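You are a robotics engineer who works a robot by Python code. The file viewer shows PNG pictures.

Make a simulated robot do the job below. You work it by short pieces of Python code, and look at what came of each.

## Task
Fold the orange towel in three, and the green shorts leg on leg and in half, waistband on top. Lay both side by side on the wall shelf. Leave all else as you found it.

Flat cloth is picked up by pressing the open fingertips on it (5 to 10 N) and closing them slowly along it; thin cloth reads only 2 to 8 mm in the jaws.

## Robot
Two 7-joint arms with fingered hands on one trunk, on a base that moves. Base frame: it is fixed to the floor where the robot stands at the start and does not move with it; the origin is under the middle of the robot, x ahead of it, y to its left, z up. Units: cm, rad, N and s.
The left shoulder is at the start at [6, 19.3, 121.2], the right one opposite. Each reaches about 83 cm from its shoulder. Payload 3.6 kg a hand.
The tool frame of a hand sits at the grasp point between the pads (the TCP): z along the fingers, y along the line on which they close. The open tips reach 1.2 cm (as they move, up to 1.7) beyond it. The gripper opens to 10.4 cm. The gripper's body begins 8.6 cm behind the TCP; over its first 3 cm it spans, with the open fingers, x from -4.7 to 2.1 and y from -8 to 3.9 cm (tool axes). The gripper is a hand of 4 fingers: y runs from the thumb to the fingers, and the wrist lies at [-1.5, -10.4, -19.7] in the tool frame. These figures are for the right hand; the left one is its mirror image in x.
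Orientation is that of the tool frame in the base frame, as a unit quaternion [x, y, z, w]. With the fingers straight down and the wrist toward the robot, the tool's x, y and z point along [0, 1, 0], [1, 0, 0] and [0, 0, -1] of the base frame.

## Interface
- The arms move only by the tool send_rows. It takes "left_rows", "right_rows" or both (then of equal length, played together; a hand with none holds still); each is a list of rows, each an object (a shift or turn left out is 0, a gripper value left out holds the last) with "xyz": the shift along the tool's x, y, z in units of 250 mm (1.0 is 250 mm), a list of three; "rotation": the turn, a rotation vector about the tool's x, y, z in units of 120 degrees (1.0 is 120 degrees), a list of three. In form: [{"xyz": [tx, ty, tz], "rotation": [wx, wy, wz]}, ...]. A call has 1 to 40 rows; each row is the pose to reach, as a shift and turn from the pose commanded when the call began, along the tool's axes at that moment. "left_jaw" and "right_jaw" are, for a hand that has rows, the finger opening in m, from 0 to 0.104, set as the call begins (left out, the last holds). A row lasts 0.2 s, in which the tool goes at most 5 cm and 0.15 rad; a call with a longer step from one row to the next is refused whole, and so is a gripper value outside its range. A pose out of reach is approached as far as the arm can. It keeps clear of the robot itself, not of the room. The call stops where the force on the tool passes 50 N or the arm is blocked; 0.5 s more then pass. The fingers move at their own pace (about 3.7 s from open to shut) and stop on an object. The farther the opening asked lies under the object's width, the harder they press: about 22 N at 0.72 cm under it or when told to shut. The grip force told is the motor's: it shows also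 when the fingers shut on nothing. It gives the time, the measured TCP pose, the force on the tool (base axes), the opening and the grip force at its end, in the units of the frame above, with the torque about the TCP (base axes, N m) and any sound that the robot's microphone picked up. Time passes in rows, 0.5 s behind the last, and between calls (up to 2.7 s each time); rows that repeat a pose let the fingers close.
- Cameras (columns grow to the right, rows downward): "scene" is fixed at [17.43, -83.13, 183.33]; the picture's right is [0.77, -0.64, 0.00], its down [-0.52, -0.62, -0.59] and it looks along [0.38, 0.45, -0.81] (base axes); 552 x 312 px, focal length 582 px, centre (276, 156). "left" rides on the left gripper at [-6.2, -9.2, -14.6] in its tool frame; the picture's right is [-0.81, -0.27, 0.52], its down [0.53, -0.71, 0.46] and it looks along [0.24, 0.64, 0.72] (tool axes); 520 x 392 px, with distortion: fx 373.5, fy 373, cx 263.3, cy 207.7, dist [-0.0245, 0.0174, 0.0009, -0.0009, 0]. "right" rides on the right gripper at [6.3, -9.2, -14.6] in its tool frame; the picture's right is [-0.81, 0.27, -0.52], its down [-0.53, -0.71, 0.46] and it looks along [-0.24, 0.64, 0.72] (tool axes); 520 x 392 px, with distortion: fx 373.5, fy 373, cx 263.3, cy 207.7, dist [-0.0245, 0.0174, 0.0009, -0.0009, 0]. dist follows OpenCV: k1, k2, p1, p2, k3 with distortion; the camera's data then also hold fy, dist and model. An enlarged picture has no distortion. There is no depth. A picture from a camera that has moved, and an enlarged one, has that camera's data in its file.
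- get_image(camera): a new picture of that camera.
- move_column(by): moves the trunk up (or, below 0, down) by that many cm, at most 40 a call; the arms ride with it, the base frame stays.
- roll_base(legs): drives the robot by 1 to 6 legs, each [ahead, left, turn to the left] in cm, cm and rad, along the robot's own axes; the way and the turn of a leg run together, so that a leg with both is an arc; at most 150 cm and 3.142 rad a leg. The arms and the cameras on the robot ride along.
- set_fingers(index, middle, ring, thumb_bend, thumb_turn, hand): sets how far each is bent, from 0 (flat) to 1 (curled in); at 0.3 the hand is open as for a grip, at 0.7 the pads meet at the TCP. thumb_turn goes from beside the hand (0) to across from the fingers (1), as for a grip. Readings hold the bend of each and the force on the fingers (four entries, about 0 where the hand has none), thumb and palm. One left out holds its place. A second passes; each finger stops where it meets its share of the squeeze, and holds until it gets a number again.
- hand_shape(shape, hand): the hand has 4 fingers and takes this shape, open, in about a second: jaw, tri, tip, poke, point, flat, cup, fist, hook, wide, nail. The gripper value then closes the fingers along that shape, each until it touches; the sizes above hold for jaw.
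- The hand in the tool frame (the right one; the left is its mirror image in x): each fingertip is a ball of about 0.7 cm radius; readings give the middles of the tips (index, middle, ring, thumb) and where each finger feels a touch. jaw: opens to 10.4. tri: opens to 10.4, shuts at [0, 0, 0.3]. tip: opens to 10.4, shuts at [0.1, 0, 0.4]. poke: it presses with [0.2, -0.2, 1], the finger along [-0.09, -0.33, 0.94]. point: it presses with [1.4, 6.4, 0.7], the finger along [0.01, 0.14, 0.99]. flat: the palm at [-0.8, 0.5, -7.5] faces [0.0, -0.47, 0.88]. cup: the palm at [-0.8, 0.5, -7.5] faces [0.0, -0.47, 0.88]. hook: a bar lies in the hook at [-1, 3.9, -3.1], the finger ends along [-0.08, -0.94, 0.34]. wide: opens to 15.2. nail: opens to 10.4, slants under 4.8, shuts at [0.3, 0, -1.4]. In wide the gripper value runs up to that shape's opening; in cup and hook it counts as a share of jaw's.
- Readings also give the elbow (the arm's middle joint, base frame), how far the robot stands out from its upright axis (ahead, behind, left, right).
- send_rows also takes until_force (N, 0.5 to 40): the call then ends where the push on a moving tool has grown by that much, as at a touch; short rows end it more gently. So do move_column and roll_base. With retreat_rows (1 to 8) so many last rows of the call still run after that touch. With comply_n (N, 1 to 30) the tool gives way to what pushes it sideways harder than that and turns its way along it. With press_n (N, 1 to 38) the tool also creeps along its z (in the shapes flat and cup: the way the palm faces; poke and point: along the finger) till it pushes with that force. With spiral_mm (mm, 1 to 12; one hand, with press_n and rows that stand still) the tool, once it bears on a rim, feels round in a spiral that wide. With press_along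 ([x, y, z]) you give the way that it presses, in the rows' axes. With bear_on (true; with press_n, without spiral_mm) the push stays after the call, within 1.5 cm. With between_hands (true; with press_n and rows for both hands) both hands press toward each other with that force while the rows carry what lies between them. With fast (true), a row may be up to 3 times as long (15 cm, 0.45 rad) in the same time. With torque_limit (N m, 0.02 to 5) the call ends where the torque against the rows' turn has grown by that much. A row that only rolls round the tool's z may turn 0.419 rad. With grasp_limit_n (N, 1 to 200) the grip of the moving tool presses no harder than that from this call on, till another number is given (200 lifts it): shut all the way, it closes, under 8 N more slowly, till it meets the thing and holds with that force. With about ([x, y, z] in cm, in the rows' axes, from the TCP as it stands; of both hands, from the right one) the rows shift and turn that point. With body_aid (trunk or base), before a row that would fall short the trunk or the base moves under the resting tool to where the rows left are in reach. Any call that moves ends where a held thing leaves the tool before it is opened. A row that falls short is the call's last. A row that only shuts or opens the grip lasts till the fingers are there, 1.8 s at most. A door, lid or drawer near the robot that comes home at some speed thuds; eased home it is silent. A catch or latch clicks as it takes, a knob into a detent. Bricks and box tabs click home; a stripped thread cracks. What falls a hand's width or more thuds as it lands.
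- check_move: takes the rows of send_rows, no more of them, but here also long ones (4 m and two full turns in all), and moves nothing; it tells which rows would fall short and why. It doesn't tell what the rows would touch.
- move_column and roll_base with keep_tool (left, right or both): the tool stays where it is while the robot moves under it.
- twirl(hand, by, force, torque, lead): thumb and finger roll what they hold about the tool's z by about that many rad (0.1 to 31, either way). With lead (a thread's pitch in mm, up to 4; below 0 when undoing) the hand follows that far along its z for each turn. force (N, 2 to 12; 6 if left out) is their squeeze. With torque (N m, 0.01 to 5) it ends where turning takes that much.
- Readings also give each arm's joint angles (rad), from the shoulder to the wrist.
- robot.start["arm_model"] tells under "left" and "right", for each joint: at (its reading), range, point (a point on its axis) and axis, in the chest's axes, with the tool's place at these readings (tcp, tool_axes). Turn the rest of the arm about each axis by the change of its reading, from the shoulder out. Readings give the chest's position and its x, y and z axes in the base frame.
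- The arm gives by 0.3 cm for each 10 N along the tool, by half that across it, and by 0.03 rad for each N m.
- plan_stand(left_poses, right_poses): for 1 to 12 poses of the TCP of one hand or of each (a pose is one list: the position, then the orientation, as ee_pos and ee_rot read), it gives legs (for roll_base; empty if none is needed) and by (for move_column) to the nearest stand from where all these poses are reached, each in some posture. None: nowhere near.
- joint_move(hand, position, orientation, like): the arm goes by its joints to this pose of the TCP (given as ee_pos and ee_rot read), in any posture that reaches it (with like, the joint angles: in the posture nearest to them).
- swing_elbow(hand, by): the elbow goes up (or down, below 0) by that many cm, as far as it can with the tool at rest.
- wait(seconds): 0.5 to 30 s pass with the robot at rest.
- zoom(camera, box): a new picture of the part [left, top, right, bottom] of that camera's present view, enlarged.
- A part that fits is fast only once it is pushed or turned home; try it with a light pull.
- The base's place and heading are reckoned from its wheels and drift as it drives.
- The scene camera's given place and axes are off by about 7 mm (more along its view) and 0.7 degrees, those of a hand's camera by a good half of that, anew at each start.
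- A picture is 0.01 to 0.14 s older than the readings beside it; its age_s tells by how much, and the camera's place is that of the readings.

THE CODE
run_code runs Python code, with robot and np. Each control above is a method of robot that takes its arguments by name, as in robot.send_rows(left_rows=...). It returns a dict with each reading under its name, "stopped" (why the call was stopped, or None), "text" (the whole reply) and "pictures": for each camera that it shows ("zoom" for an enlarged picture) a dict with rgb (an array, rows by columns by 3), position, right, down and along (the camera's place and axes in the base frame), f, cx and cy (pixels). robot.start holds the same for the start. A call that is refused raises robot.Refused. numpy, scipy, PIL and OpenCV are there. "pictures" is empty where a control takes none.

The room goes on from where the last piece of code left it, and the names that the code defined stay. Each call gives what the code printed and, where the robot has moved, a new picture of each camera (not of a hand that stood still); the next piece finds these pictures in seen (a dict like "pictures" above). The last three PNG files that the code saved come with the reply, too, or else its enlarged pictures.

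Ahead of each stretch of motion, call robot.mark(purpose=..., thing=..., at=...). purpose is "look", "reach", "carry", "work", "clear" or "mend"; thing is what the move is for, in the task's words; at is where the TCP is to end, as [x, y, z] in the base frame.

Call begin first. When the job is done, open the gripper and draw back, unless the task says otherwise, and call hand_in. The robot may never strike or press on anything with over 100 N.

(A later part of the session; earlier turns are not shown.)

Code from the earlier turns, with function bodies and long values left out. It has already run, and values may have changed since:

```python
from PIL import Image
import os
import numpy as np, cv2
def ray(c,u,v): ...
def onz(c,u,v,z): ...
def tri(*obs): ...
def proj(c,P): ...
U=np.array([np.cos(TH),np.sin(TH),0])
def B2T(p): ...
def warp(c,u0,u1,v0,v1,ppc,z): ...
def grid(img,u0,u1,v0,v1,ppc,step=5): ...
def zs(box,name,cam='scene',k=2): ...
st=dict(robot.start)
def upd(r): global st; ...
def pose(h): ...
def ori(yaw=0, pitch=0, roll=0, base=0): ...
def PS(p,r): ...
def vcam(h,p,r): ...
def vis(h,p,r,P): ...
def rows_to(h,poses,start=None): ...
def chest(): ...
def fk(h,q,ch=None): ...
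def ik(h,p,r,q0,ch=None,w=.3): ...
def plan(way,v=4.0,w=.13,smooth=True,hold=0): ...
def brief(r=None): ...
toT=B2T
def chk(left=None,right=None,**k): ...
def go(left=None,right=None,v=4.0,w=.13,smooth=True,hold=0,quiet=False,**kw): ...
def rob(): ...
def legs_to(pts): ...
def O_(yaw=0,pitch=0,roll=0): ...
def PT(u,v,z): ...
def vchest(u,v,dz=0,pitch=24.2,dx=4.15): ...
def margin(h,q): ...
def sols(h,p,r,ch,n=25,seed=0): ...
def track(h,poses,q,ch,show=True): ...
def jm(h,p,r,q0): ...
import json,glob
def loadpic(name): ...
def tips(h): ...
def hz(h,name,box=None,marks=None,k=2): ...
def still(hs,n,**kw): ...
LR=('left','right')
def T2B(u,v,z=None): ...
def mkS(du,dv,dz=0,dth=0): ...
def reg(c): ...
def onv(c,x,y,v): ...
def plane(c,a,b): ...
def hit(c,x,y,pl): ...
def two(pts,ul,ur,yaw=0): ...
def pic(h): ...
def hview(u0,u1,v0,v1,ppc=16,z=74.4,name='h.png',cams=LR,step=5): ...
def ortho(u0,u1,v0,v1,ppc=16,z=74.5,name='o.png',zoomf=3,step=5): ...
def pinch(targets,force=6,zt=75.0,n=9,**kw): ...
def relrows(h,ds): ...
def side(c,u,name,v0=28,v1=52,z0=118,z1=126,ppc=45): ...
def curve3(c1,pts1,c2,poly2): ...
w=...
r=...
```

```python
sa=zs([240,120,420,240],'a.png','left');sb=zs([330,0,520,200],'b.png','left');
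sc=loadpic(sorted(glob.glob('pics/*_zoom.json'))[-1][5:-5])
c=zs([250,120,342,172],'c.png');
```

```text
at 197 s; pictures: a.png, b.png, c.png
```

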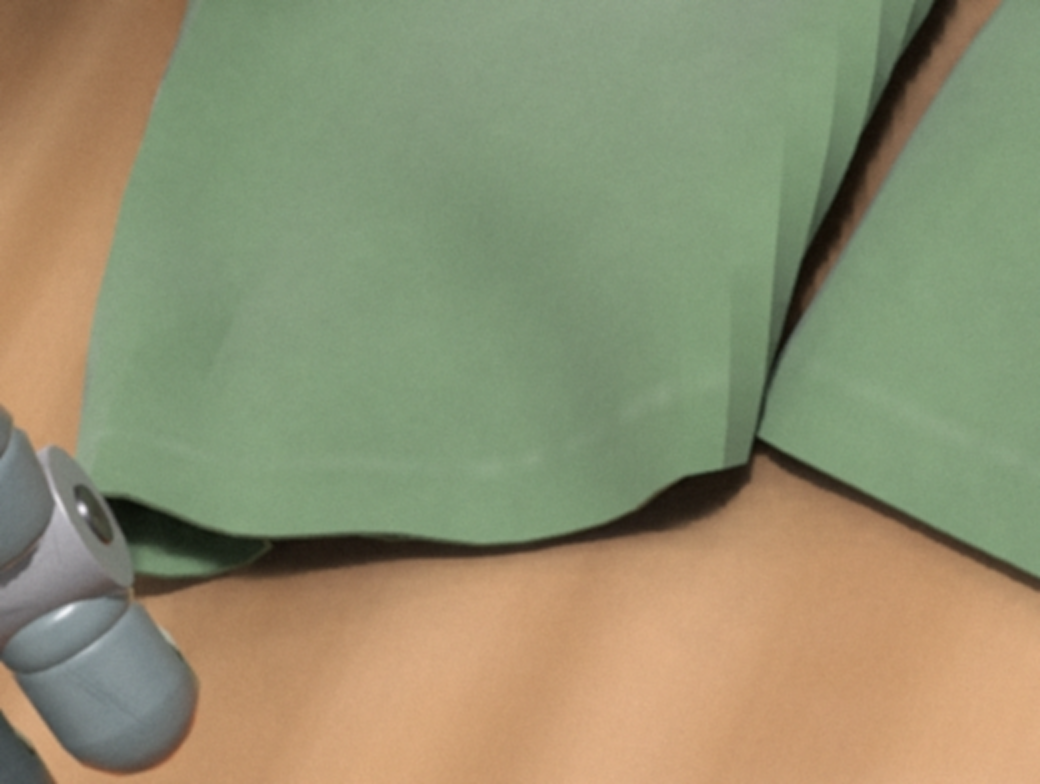

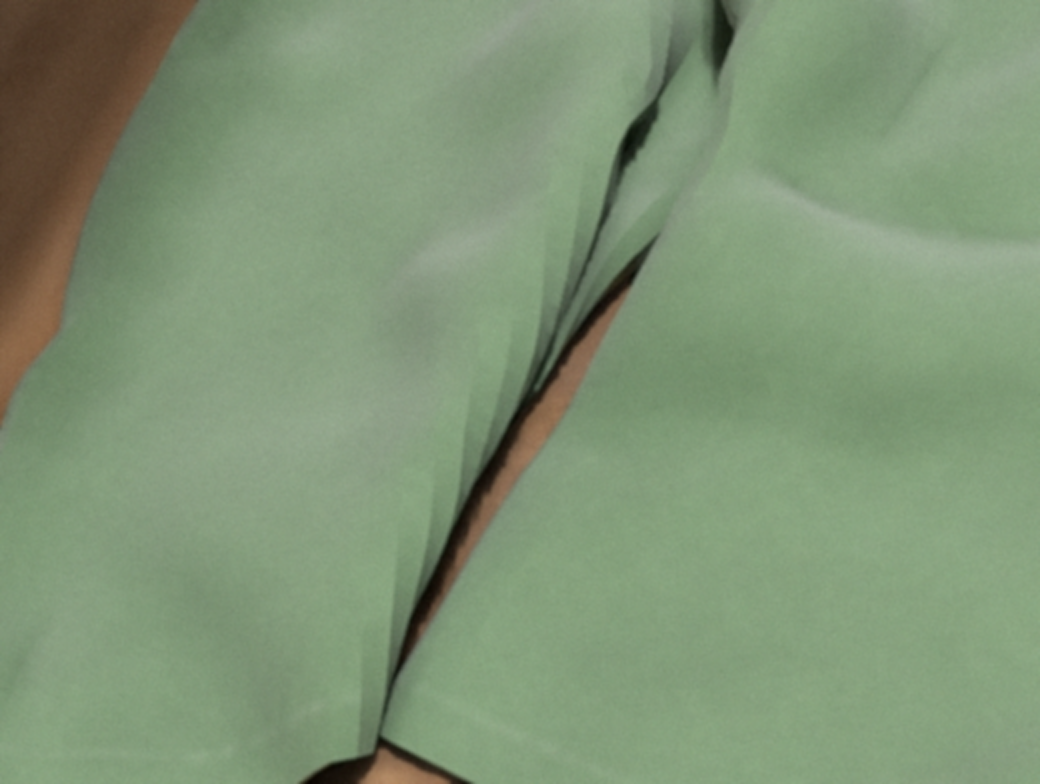

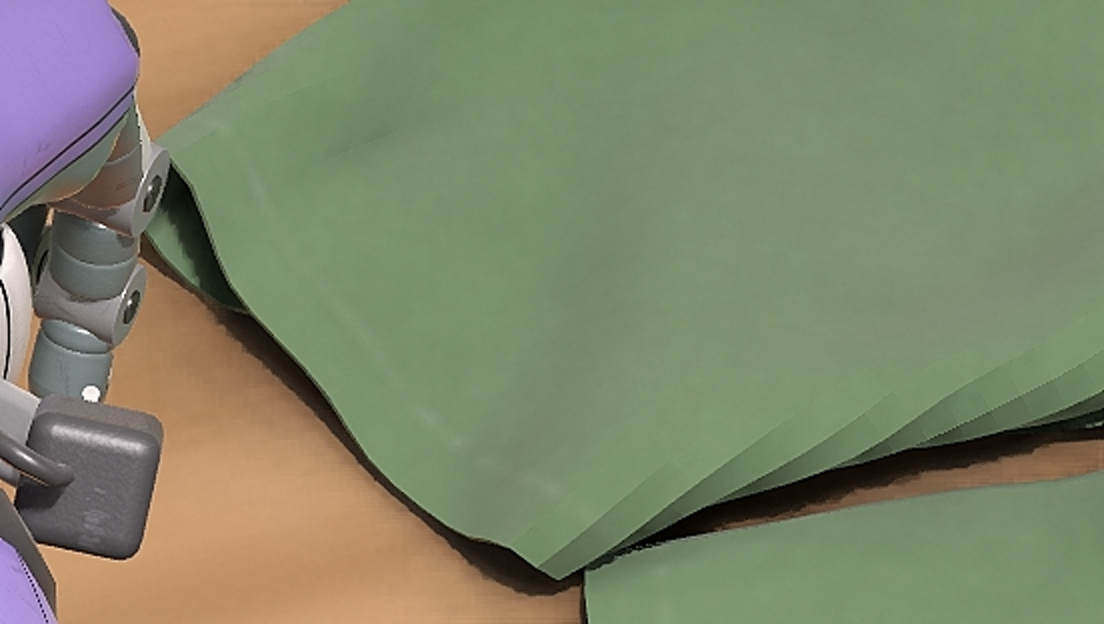

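```python
out=[]
for f in sorted(glob.glob('pics/*_zoom.json'),key=os.path.getmtime)[-45:]:
    c=loadpic(f[5:-5])
    if abs(c['position'][2]-183.33)>.1:continue
    x,y=proj(reg(c),T2B(33,4,75))[0]
    if 40<x<500 and 30<y<290:out.append((f,c['f'],x,y,c))
print([(o[0],o[1]) for o in out])
ims=[]
for f,ff,x,y,c in out[-3:]:
    k=7000/ff;M=np.array([[k,0,250-k*x],[0,k,250-k*y]]);ims.append(cv2.warpAffine(c['rgb'],M,(500,500),flags=cv2.INTER_CUBIC))
Image.fromarray(np.hstack(ims)).save('a.png')
fr=sorted(glob.glob('pics/*_right.png'),key=os.path.getmtime);print(fr[-6:])
Image.open(fr[-3]).crop((130,10,330,160)).resize((1000,750),Image.BICUBIC).save('b.png')
```

```text
[('pics/152_zoom.json', 1746.6), ('pics/307_zoom.json', 1746.6), ('pics/006_zoom.json', 582.2), ('pics/004_zoom.json', 582.2), ('pics/129_zoom.json', 1746.6)]
['pics/166_right.png', 'pics/187_right.png', 'pics/168_right.png', 'pics/296_right.png', 'pics/194_right.png', 'pics/069_right.png']
at 197 s; pictures: a.png, b.png
```

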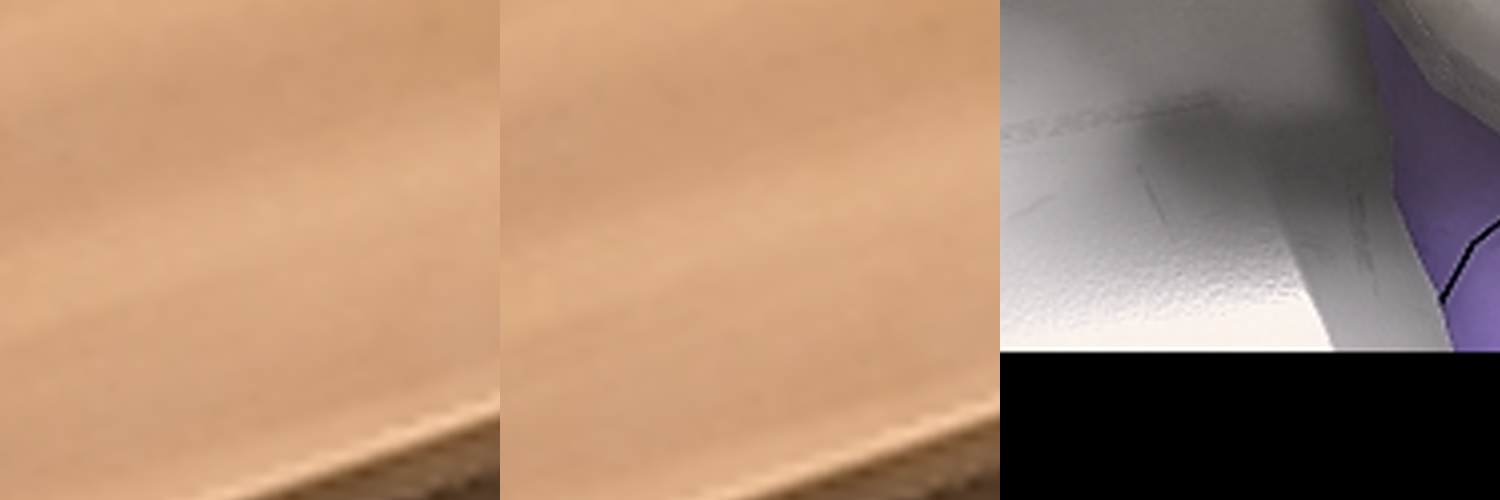

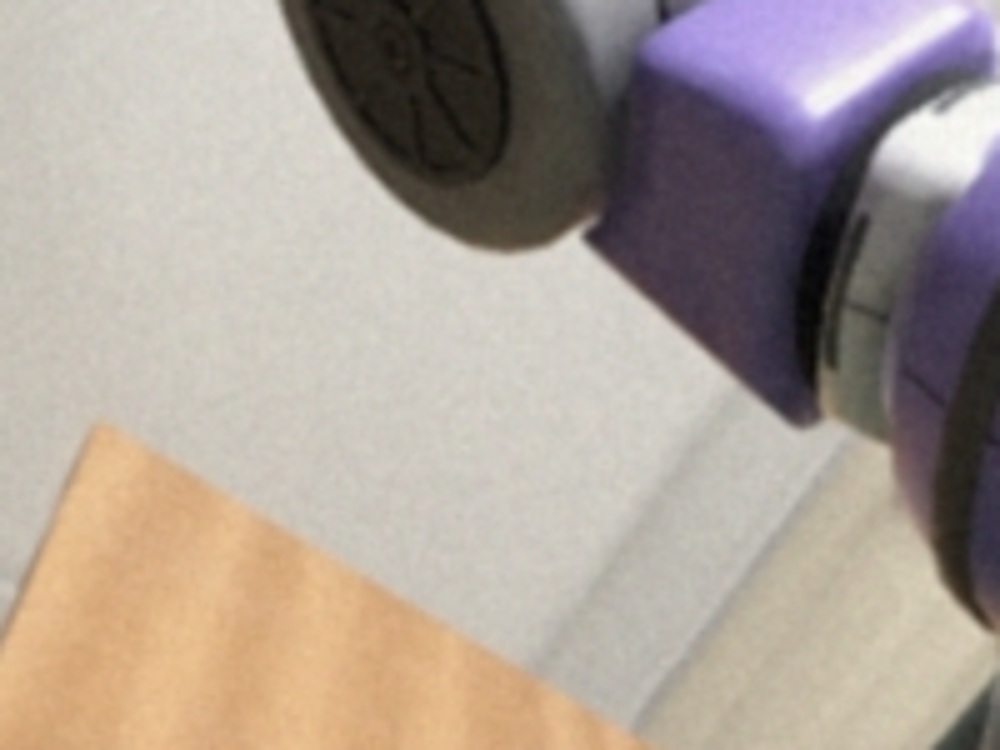

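```python
num=lambda f:int(os.path.basename(f).split('_')[0])
out=[]
for f in sorted(glob.glob('pics/*_zoom.json'),key=num)[-50:]:
    c=loadpic(f[5:-5])
    if abs(c['position'][2]-183.33)>.1:continue
    x,y=proj(reg(c),T2B(33,4,75))[0]
    if 20<x<530 and 20<y<300:out.append((f,c['f'],x,y,c))
print([(o[0],o[1]) for o in out])
ims=[]
for f,ff,x,y,c in out[-4:]:
    k=6000/ff;M=np.array([[k,0,200-k*x],[0,k,250-k*y]]);ims.append(cv2.warpAffine(c['rgb'],M,(400,500),flags=cv2.INTER_CUBIC))
Image.fromarray(np.hstack(ims)).save('a.png')
fr=sorted(glob.glob('pics/*_right.png'),key=num);print(fr[-6:])
Image.fromarray(np.hstack([np.array(Image.open(f).convert('RGB').crop((130,10,310,190)).resize((540,540),Image.BICUBIC)) for f in fr[-4:-1]])).save('b.png')
```

```text
[('pics/244_zoom.json', 1455.5), ('pics/273_zoom.json', 2037.9), ('pics/274_zoom.json', 2037.9), ('pics/277_zoom.json', 2037.9), ('pics/278_zoom.json', 2037.9), ('pics/307_zoom.json', 1746.6), ('pics/317_zoom.json', 1746.6)]
['pics/286_right.png', 'pics/291_right.png', 'pics/296_right.png', 'pics/300_right.png', 'pics/311_right.png', 'pics/321_right.png']
at 197 s; pictures: a.png, b.png
```

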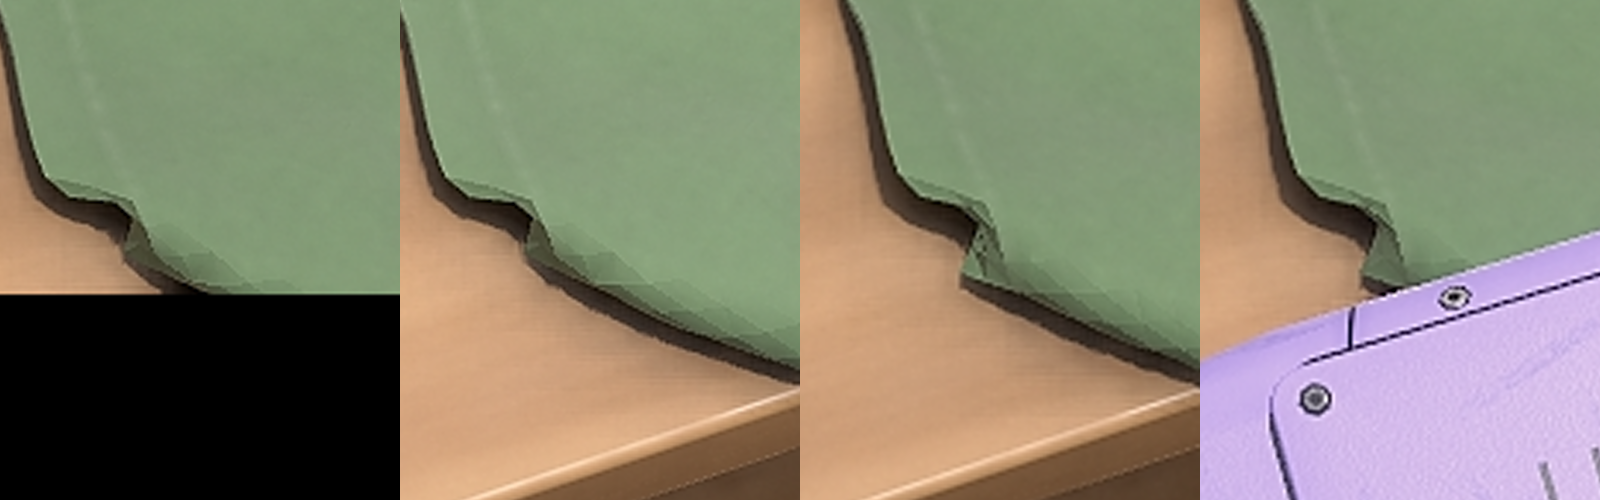

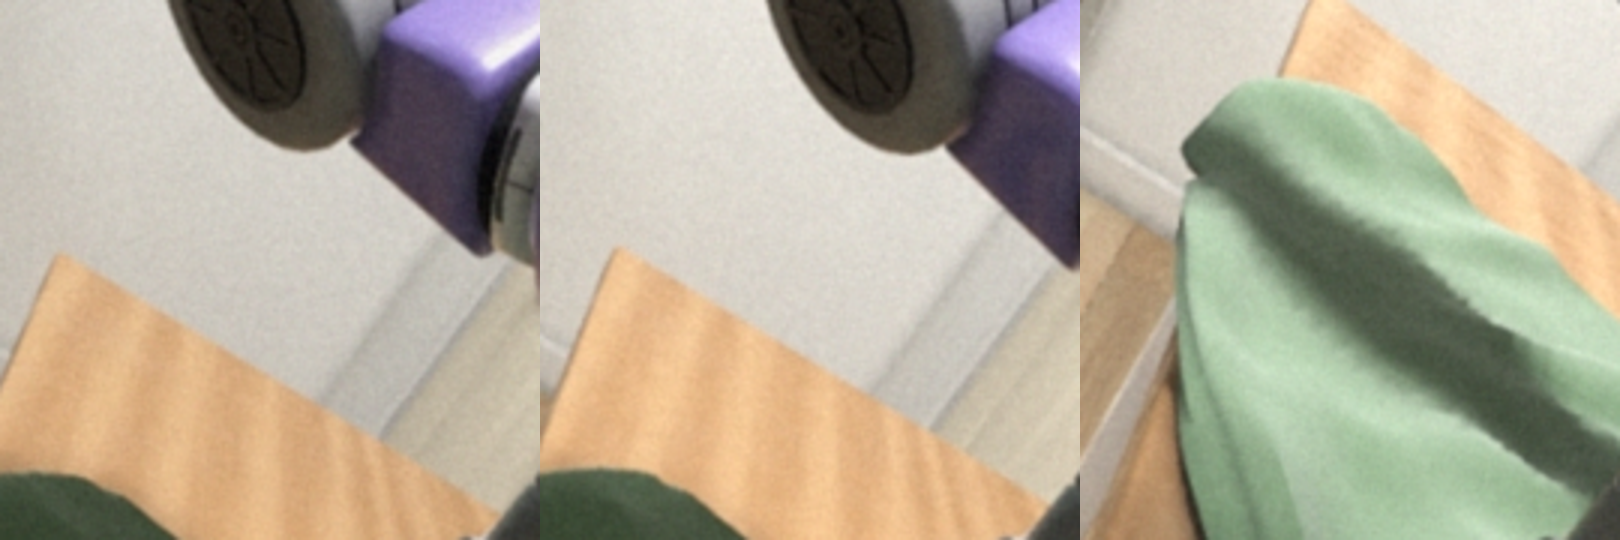

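```python
ch=chest();ch2=(ch[0]-8.6*U,ch[1])
q0=np.array(st['right_joint angles']);p0,r0=pose('right');p0=p0-8.6*U
for tgt,o,ql in[(PT(76,24,90),O_(10),[1.4,.55,-1.2,2,.5,-1.5,1.1]),(PT(76,24,90),O_(10),[1.6,.8,-1.4,2,.7,-1.3,1.1])]:
    q,e=ik('right',tgt,o,np.array(ql),ch2,w=.1);print(q.round(2),e)
    for s in np.linspace(0,1,7):
        a,b,pts=fk('right',q0+(q-q0)*s,ch2);print('  tcp',toT(a).round(0),'elb',toT(pts[3]).round(0),'wr',toT(pts[5]).round(0))
chk(right=[(PT(84.6,24,90),O_(10))])
```

```text
[ 1.46  1.12 -0.97  2.2   0.89 -1.28  0.83] 0.0007222653744733207
  tcp [73. 21. 90.] elb [101.  -2. 119.] wr [ 82.  18. 111.]
  tcp [63. 23. 96.] elb [101.  -1. 116.] wr [ 80.  18. 110.]
  tcp [ 60.  27. 102.] elb [101.  -1. 114.] wr [ 79.  17. 110.]
  tcp [ 62.  32. 106.] elb [101.  -1. 112.] wr [ 78.  17. 110.]
  tcp [ 67.  34. 103.] elb [101.  -2. 110.] wr [ 78.  16. 110.]
  tcp [73. 32. 96.] elb [101.  -3. 108.] wr [ 78.  15. 110.]
  tcp [76. 24. 90.] elb [101.  -4. 106.] wr [ 79.  14. 110.]
[ 1.71  1.17 -1.27  2.2   0.92 -1.18  0.91] 0.00042294149074759146
  tcp [73. 21. 90.] elb [101.  -2. 119.] wr [ 82.  18. 111.]
  tcp [64. 22. 95.] elb [101.  -2. 117.] wr [ 80.  18. 110.]
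  tcp [ 61.  26. 101.] elb [101.  -2. 115.] wr [ 80.  17. 110.]
  tcp [ 63.  31. 104.] elb [101.  -2. 113.] wr [ 79.  16. 110.]
  tcp [ 68.  33. 102.] elb [101.  -3. 112.] wr [ 79.  16. 110.]
  tcp [73. 31. 96.] elb [102.  -3. 110.] wr [ 79.  15. 110.]
  tcp [76. 24. 90.] elb [102.  -4. 109.] wr [ 79.  14. 110.]
8 rows: every row is in reach
at 197 s; pictures: scene
```

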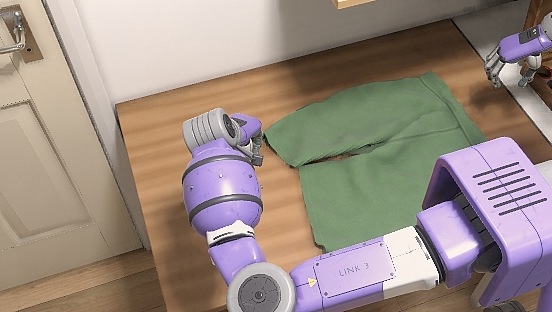

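```python
robot.mark(purpose='reach',thing='green shorts, tucked hem corner',at=PT(26.5,6,80).tolist())
r=upd(robot.roll_base(legs=legs_to([(55,-28.3,90)])));print(r['stopped'],rob())
w=dict(left=[(PT(20,9,85),O_(-68,25)),(PT(27,5.5,80),O_(-80,42))],right=[(PT(75,21,89),O_(45,0)),(PT(76,26,88),O_(25,0))])
if chk(**w,v=2,w=.12):r=go(**w,v=2,w=.12,hold=1,left_jaw=.06)
print(tips('left'));sa=zs([230,150,520,392],'a.png','left');
```

```text
None (np.float64(55.2), np.float64(-28.3), np.float64(1.5703018381548488))
11 rows: every row is in reach
t 203.5 stopped: None
left T [26.98  5.53 80.01] F [-0.4, 1.0, 0.7] gap 5.92 grip 0.2 q [ 0.26  0.72  0.32  1.58  2.14 -1.61 -1.62] elb [ 14.47 -24.12  91.1 ]
right T [76.   25.97 87.97] F [0.0, -0.3, 0.2] gap 3.6 grip 0.2 q [ 1.01  0.39 -0.06  1.92 -2.49  1.7   3.01] elb [86.08 -4.99 89.6 ]
[[30.03  5.5  82.23]
 [29.79  7.13 82.16]
 [29.27  8.73 82.62]
 [24.39  5.09 77.25]]
at 204 s; pictures: scene, right, left, a.png
```

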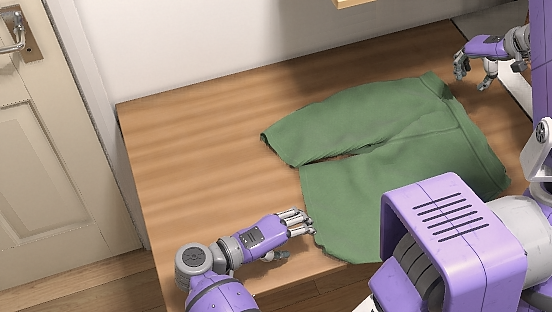

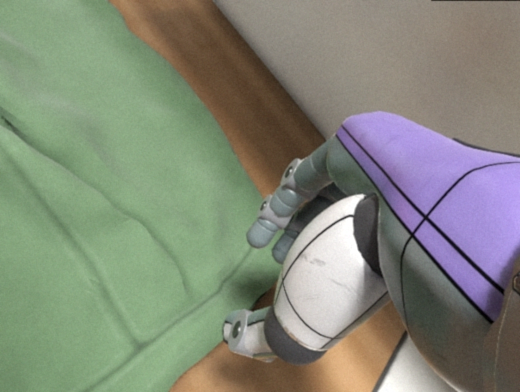

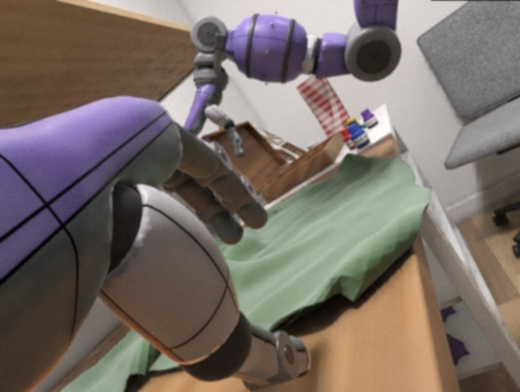

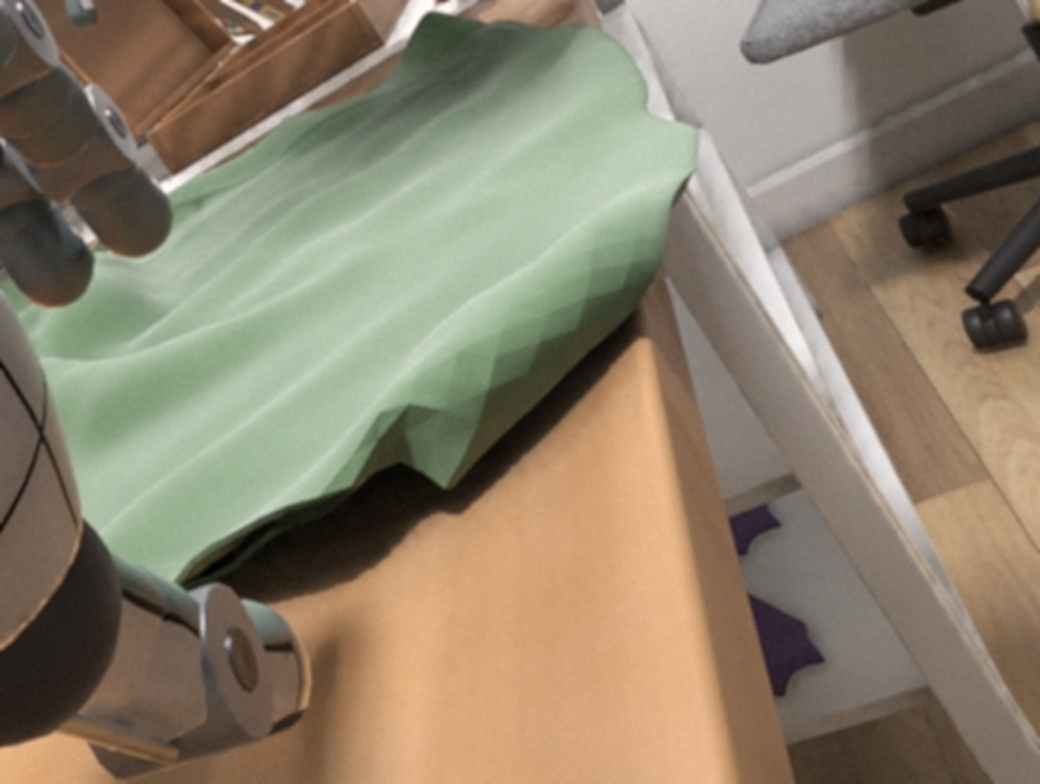

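```python
sa=robot.zoom(camera='left',box=[270,265,390,355])['pictures']['zoom']
im=(255*(sa['rgb']/255.)**.5).astype(np.uint8);Image.fromarray(cv2.resize(im,None,fx=2,fy=2,interpolation=cv2.INTER_CUBIC)).save('a.png')
sb=reg(zs([285,220,377,272],'b.png'))
```

```text
at 204 s; pictures: a.png, b.png
```

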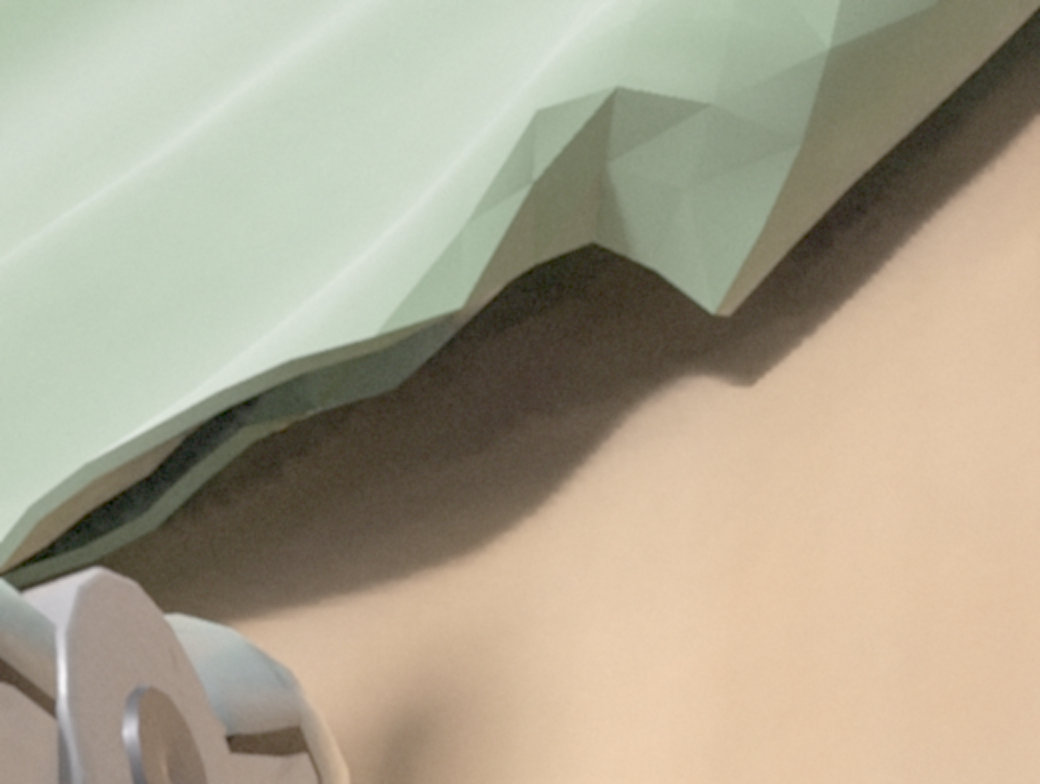

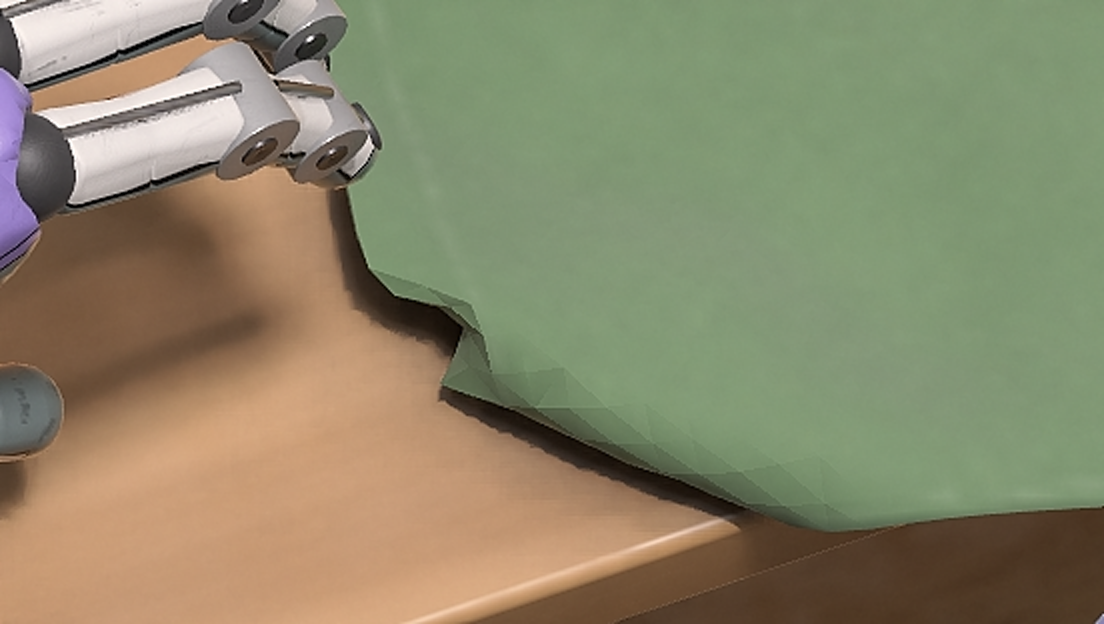

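```python
for nm,a,b in[('curl',(465,310),(395,295)),('pt',(720,315),(443,387))]:
    X,e=tri((sa,a[0]/2,a[1]/2),(sb,b[0]/2,b[1]/2));print(nm,toT(X),e)
print(curve3(sa,[(290,362),(190,410),(80,468)],sb,[(395,295),(370,268),(355,225),(345,185)]))
print([toT(onz(sa,x/2,y/2,74.2)) for x,y in[(400,385),(260,435),(150,525)]])
```

```text
curl [31.76  5.52 75.5 ] [0.15, 0.15]
pt [32.19  4.08 74.5 ] [0.16, 0.16]
[(array([31.65,  6.97, 75.8 ]), 0.0), (array([31.69,  7.73, 75.8 ]), 0.19), (array([31.52,  8.2 , 75.7 ]), 0.64)]
[array([34.01,  7.56, 74.2 ]), array([34.21,  8.99, 74.2 ]), array([33.53,  9.93, 74.2 ])]
at 204 s; pictures: none, as the robot has not moved
```

```python
robot.mark(purpose='reach',thing='green shorts, near hem',at=PT(34.3,7.6,76.9).tolist())
w=dict(left=[(PT(31,7.1,76.95),O_(-80,42)),(PT(34.4,7.7,76.9),O_(-80,42))])
if chk(**w,v=.7):r=go(**w,v=.7,left_jaw=.035,hold=1)
print(tips('left'));zs([200,170,440,392],'a.png','left');
```

```text
13 rows: every row is in reach
t 206.6 stopped: None
left T [34.4   7.67 76.86] F [-0.1, 0.8, 0.9] gap 3.56 grip 0.0 q [ 0.33  0.6   0.16  1.65  1.99 -1.48 -1.6 ] elb [ 17.75 -22.91  88.3 ]
right T [76.   25.95 87.97] F [0.0, -0.3, 0.1] gap 3.6 grip 0.0 q [ 1.01  0.39 -0.06  1.92 -2.49  1.7   3.01] elb [86.08 -4.99 89.6 ]
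[[36.54  7.49 78.29]
 [36.39  9.16 78.24]
 [35.79 10.72 78.48]
 [32.8   7.35 74.96]]
at 207 s; pictures: scene, left, a.png
```

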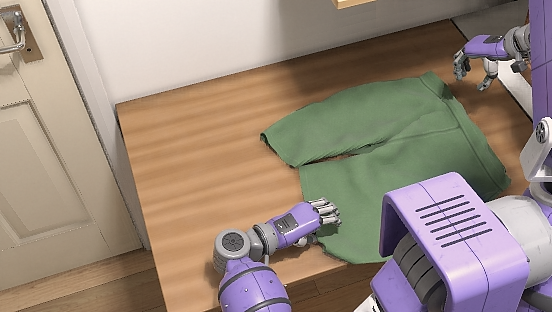

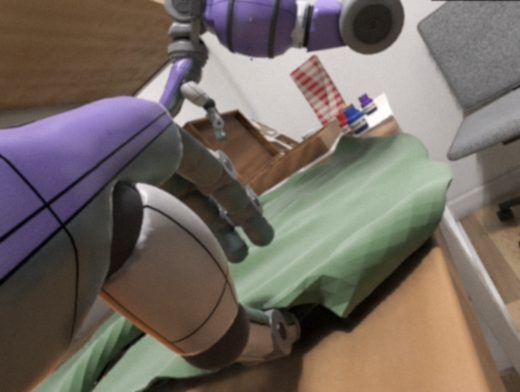

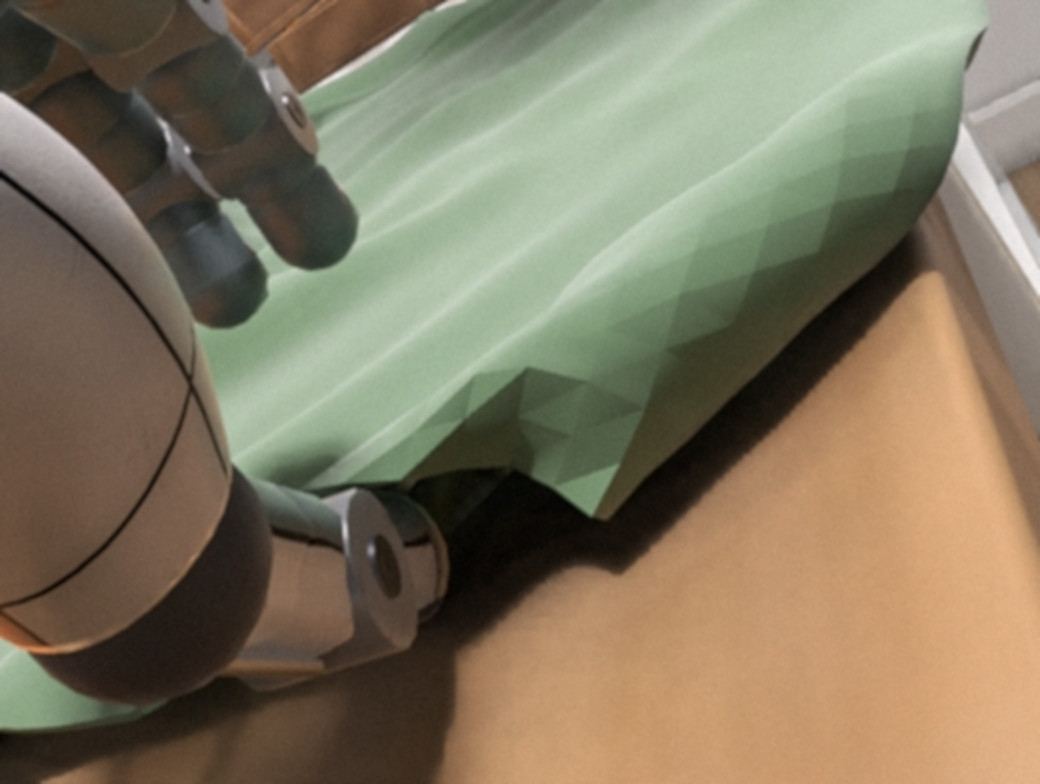

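```python
r=still(['left'],9,left_jaw=0)
robot.mark(purpose='work',thing='green shorts: free the tucked hem corner',at=PT(35,7,83).tolist())
r=go(left=[(PT(35,7,83),O_(-80,42))],v=1.2,hold=2)
zs([220,170,520,392],'a.png','left');zs([275,185,385,275],'b.png');
```

```text
t 212.0 stopped: None
left T [35.01  6.95 82.98] F [-0.1, 0.9, 0.2] gap 0.0 grip 21.6 q [ 0.28  0.66  0.23  1.85  2.05 -1.43 -1.43] elb [ 16.02 -23.97  89.7 ]
right T [76.   25.96 87.97] F [-0.2, -0.3, 0.1] gap 3.6 grip 0.0 q [ 1.01  0.39 -0.06  1.92 -2.49  1.7   3.01] elb [86.08 -4.99 89.5 ]
at 212 s; pictures: scene, left, a.png, b.png
```

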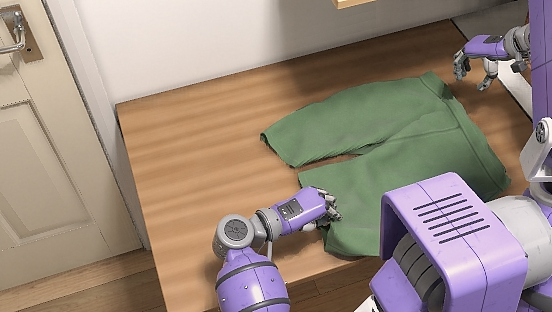

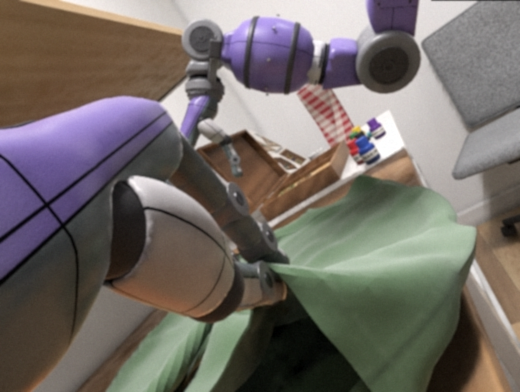

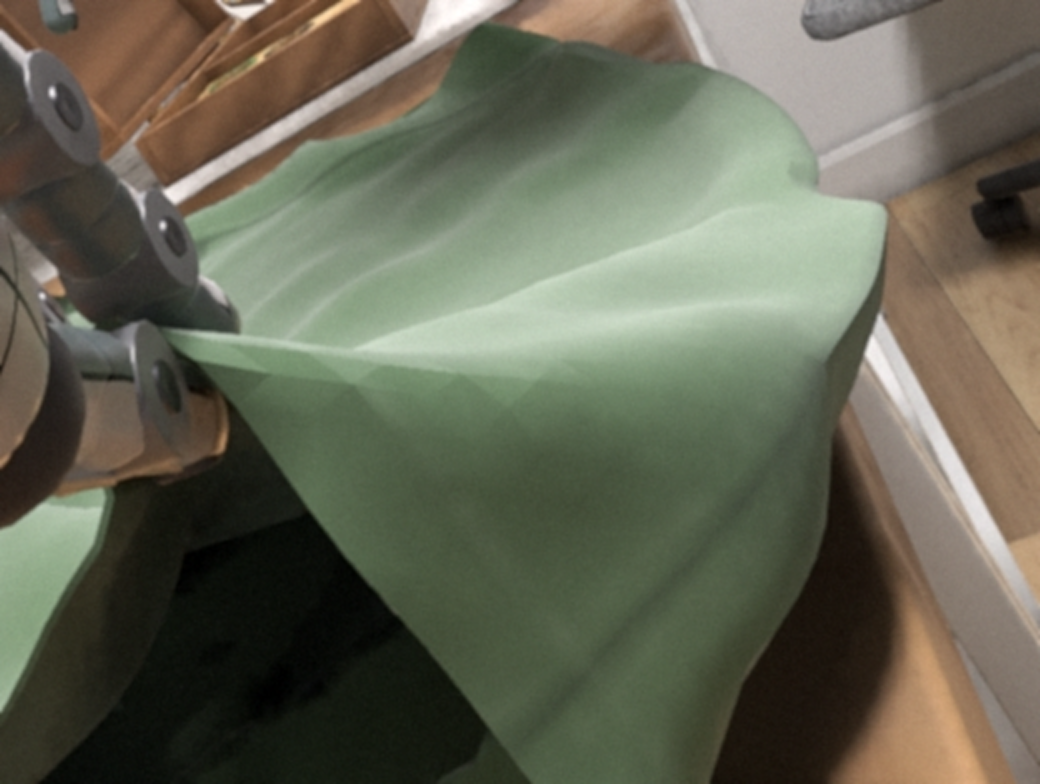

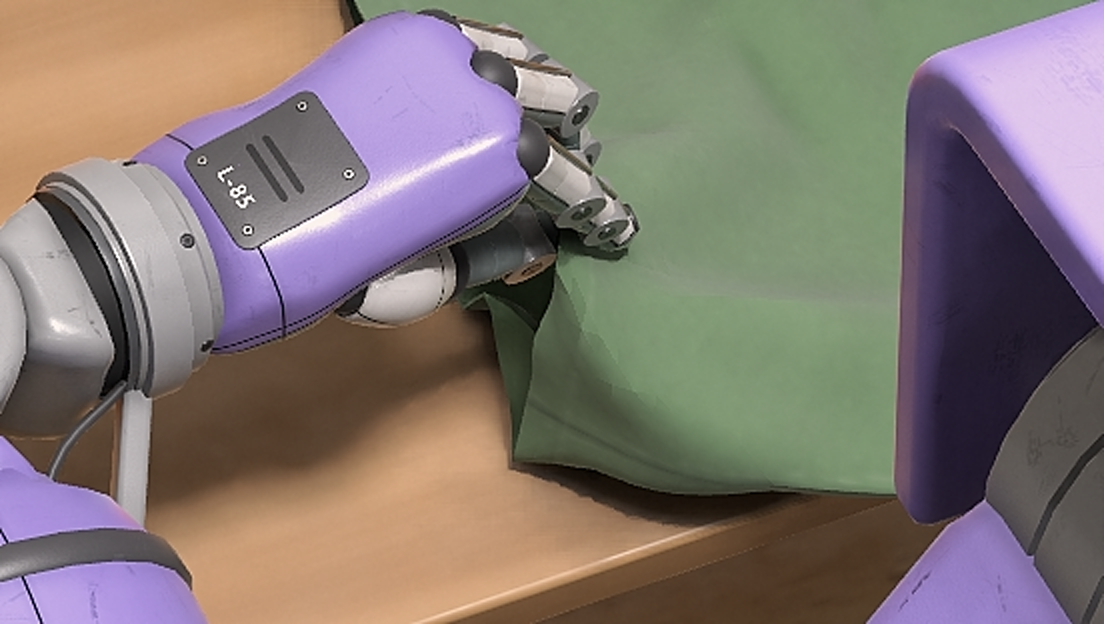

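```python
robot.mark(purpose='work',thing='green shorts: lay the near hem flat',at=PT(33.3,5.8,76.9).tolist())
w=dict(left=[(PT(33.8,4.6,79.7),O_(-80,42)),(PT(33.2,5.6,76.9),O_(-80,42))])
if chk(**w,v=1):r=go(**w,v=1,hold=1)
zs([220,170,520,392],'a.png','left');zs([275,185,385,275],'b.png');
```

```text
8 rows: every row is in reach
t 214.3 stopped: None
left T [33.25  5.58 76.88] F [0.1, 0.6, 0.7] gap 0.0 grip 21.8 q [ 0.26  0.61  0.22  1.67  2.02 -1.5  -1.62] elb [ 17.37 -24.75  88.8 ]
right T [75.99 25.94 87.97] F [0.0, -0.3, 0.1] gap 3.6 grip 0.0 q [ 1.01  0.39 -0.06  1.92 -2.49  1.7   3.01] elb [86.08 -4.99 89.5 ]
at 214 s; pictures: scene, left, a.png, b.png
```

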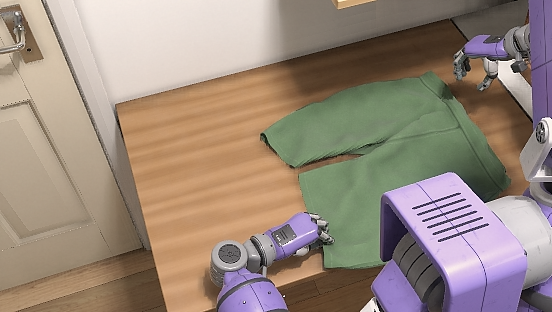

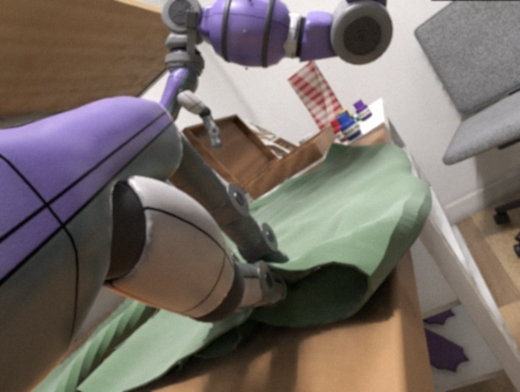

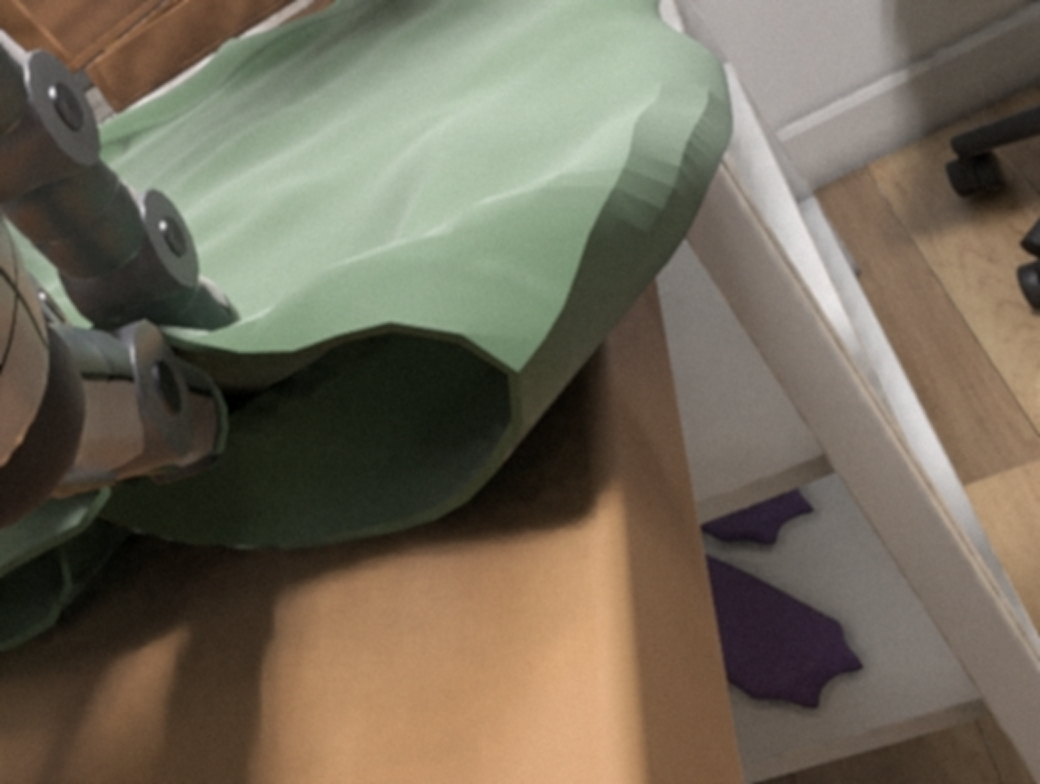

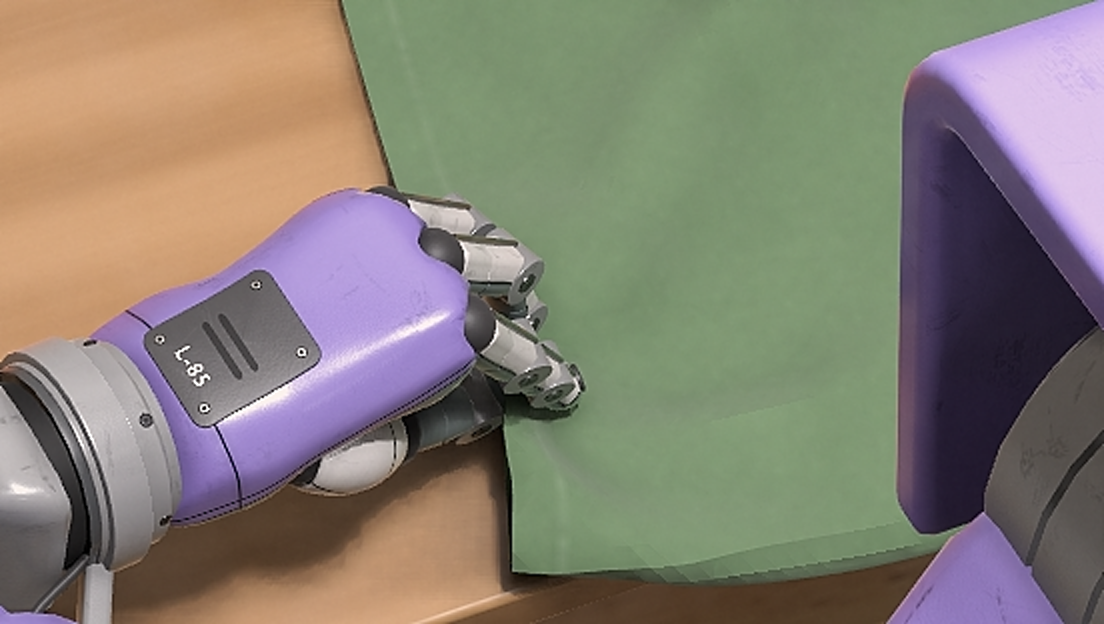

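```python
robot.mark(purpose='clear',thing='green shorts, near hem',at=PT(28,5,77.6).tolist())
r=still(['left'],4,left_jaw=.028)
robot.mark(purpose='reach',thing='green shorts, far hem corner',at=PT(26.5,33,79).tolist())
w=dict(left=[(PT(28,4.8,77.4),O_(-80,42)),(PT(25,18,82),O_(-62,40)),(PT(26.5,33,79),O_(-48,36))])
if chk(**w,v=2.5):r=go(**w,v=2.5,hold=1,left_jaw=.032)
print(tips('left'));sa=zs([220,170,460,392],'a.png','left');sb=reg(zs([240,112,332,164],'b.png'));ortho(22,85,-8,52,14,name='c.png',zoomf=3);
```

```text
14 rows: every row is in reach
t 219.3 stopped: None
left T [26.47 32.99 79.09] F [0.0, 0.4, 0.4] gap 3.24 grip 0.1 q [ 0.96  0.56 -0.    1.08  1.74 -1.11 -1.41] elb [19.1  -6.95 91.1 ]
right T [75.99 25.93 87.99] F [0.0, -0.3, 0.3] gap 3.6 grip 0.0 q [ 1.01  0.39 -0.06  1.92 -2.49  1.7   3.01] elb [86.08 -4.99 89.5 ]
[[28.39 33.93 80.08]
 [27.35 35.27 80.1 ]
 [26.01 36.38 80.37]
 [25.23 31.79 77.49]]
at 219 s; pictures: scene, left, a.png, b.png, c.png
```

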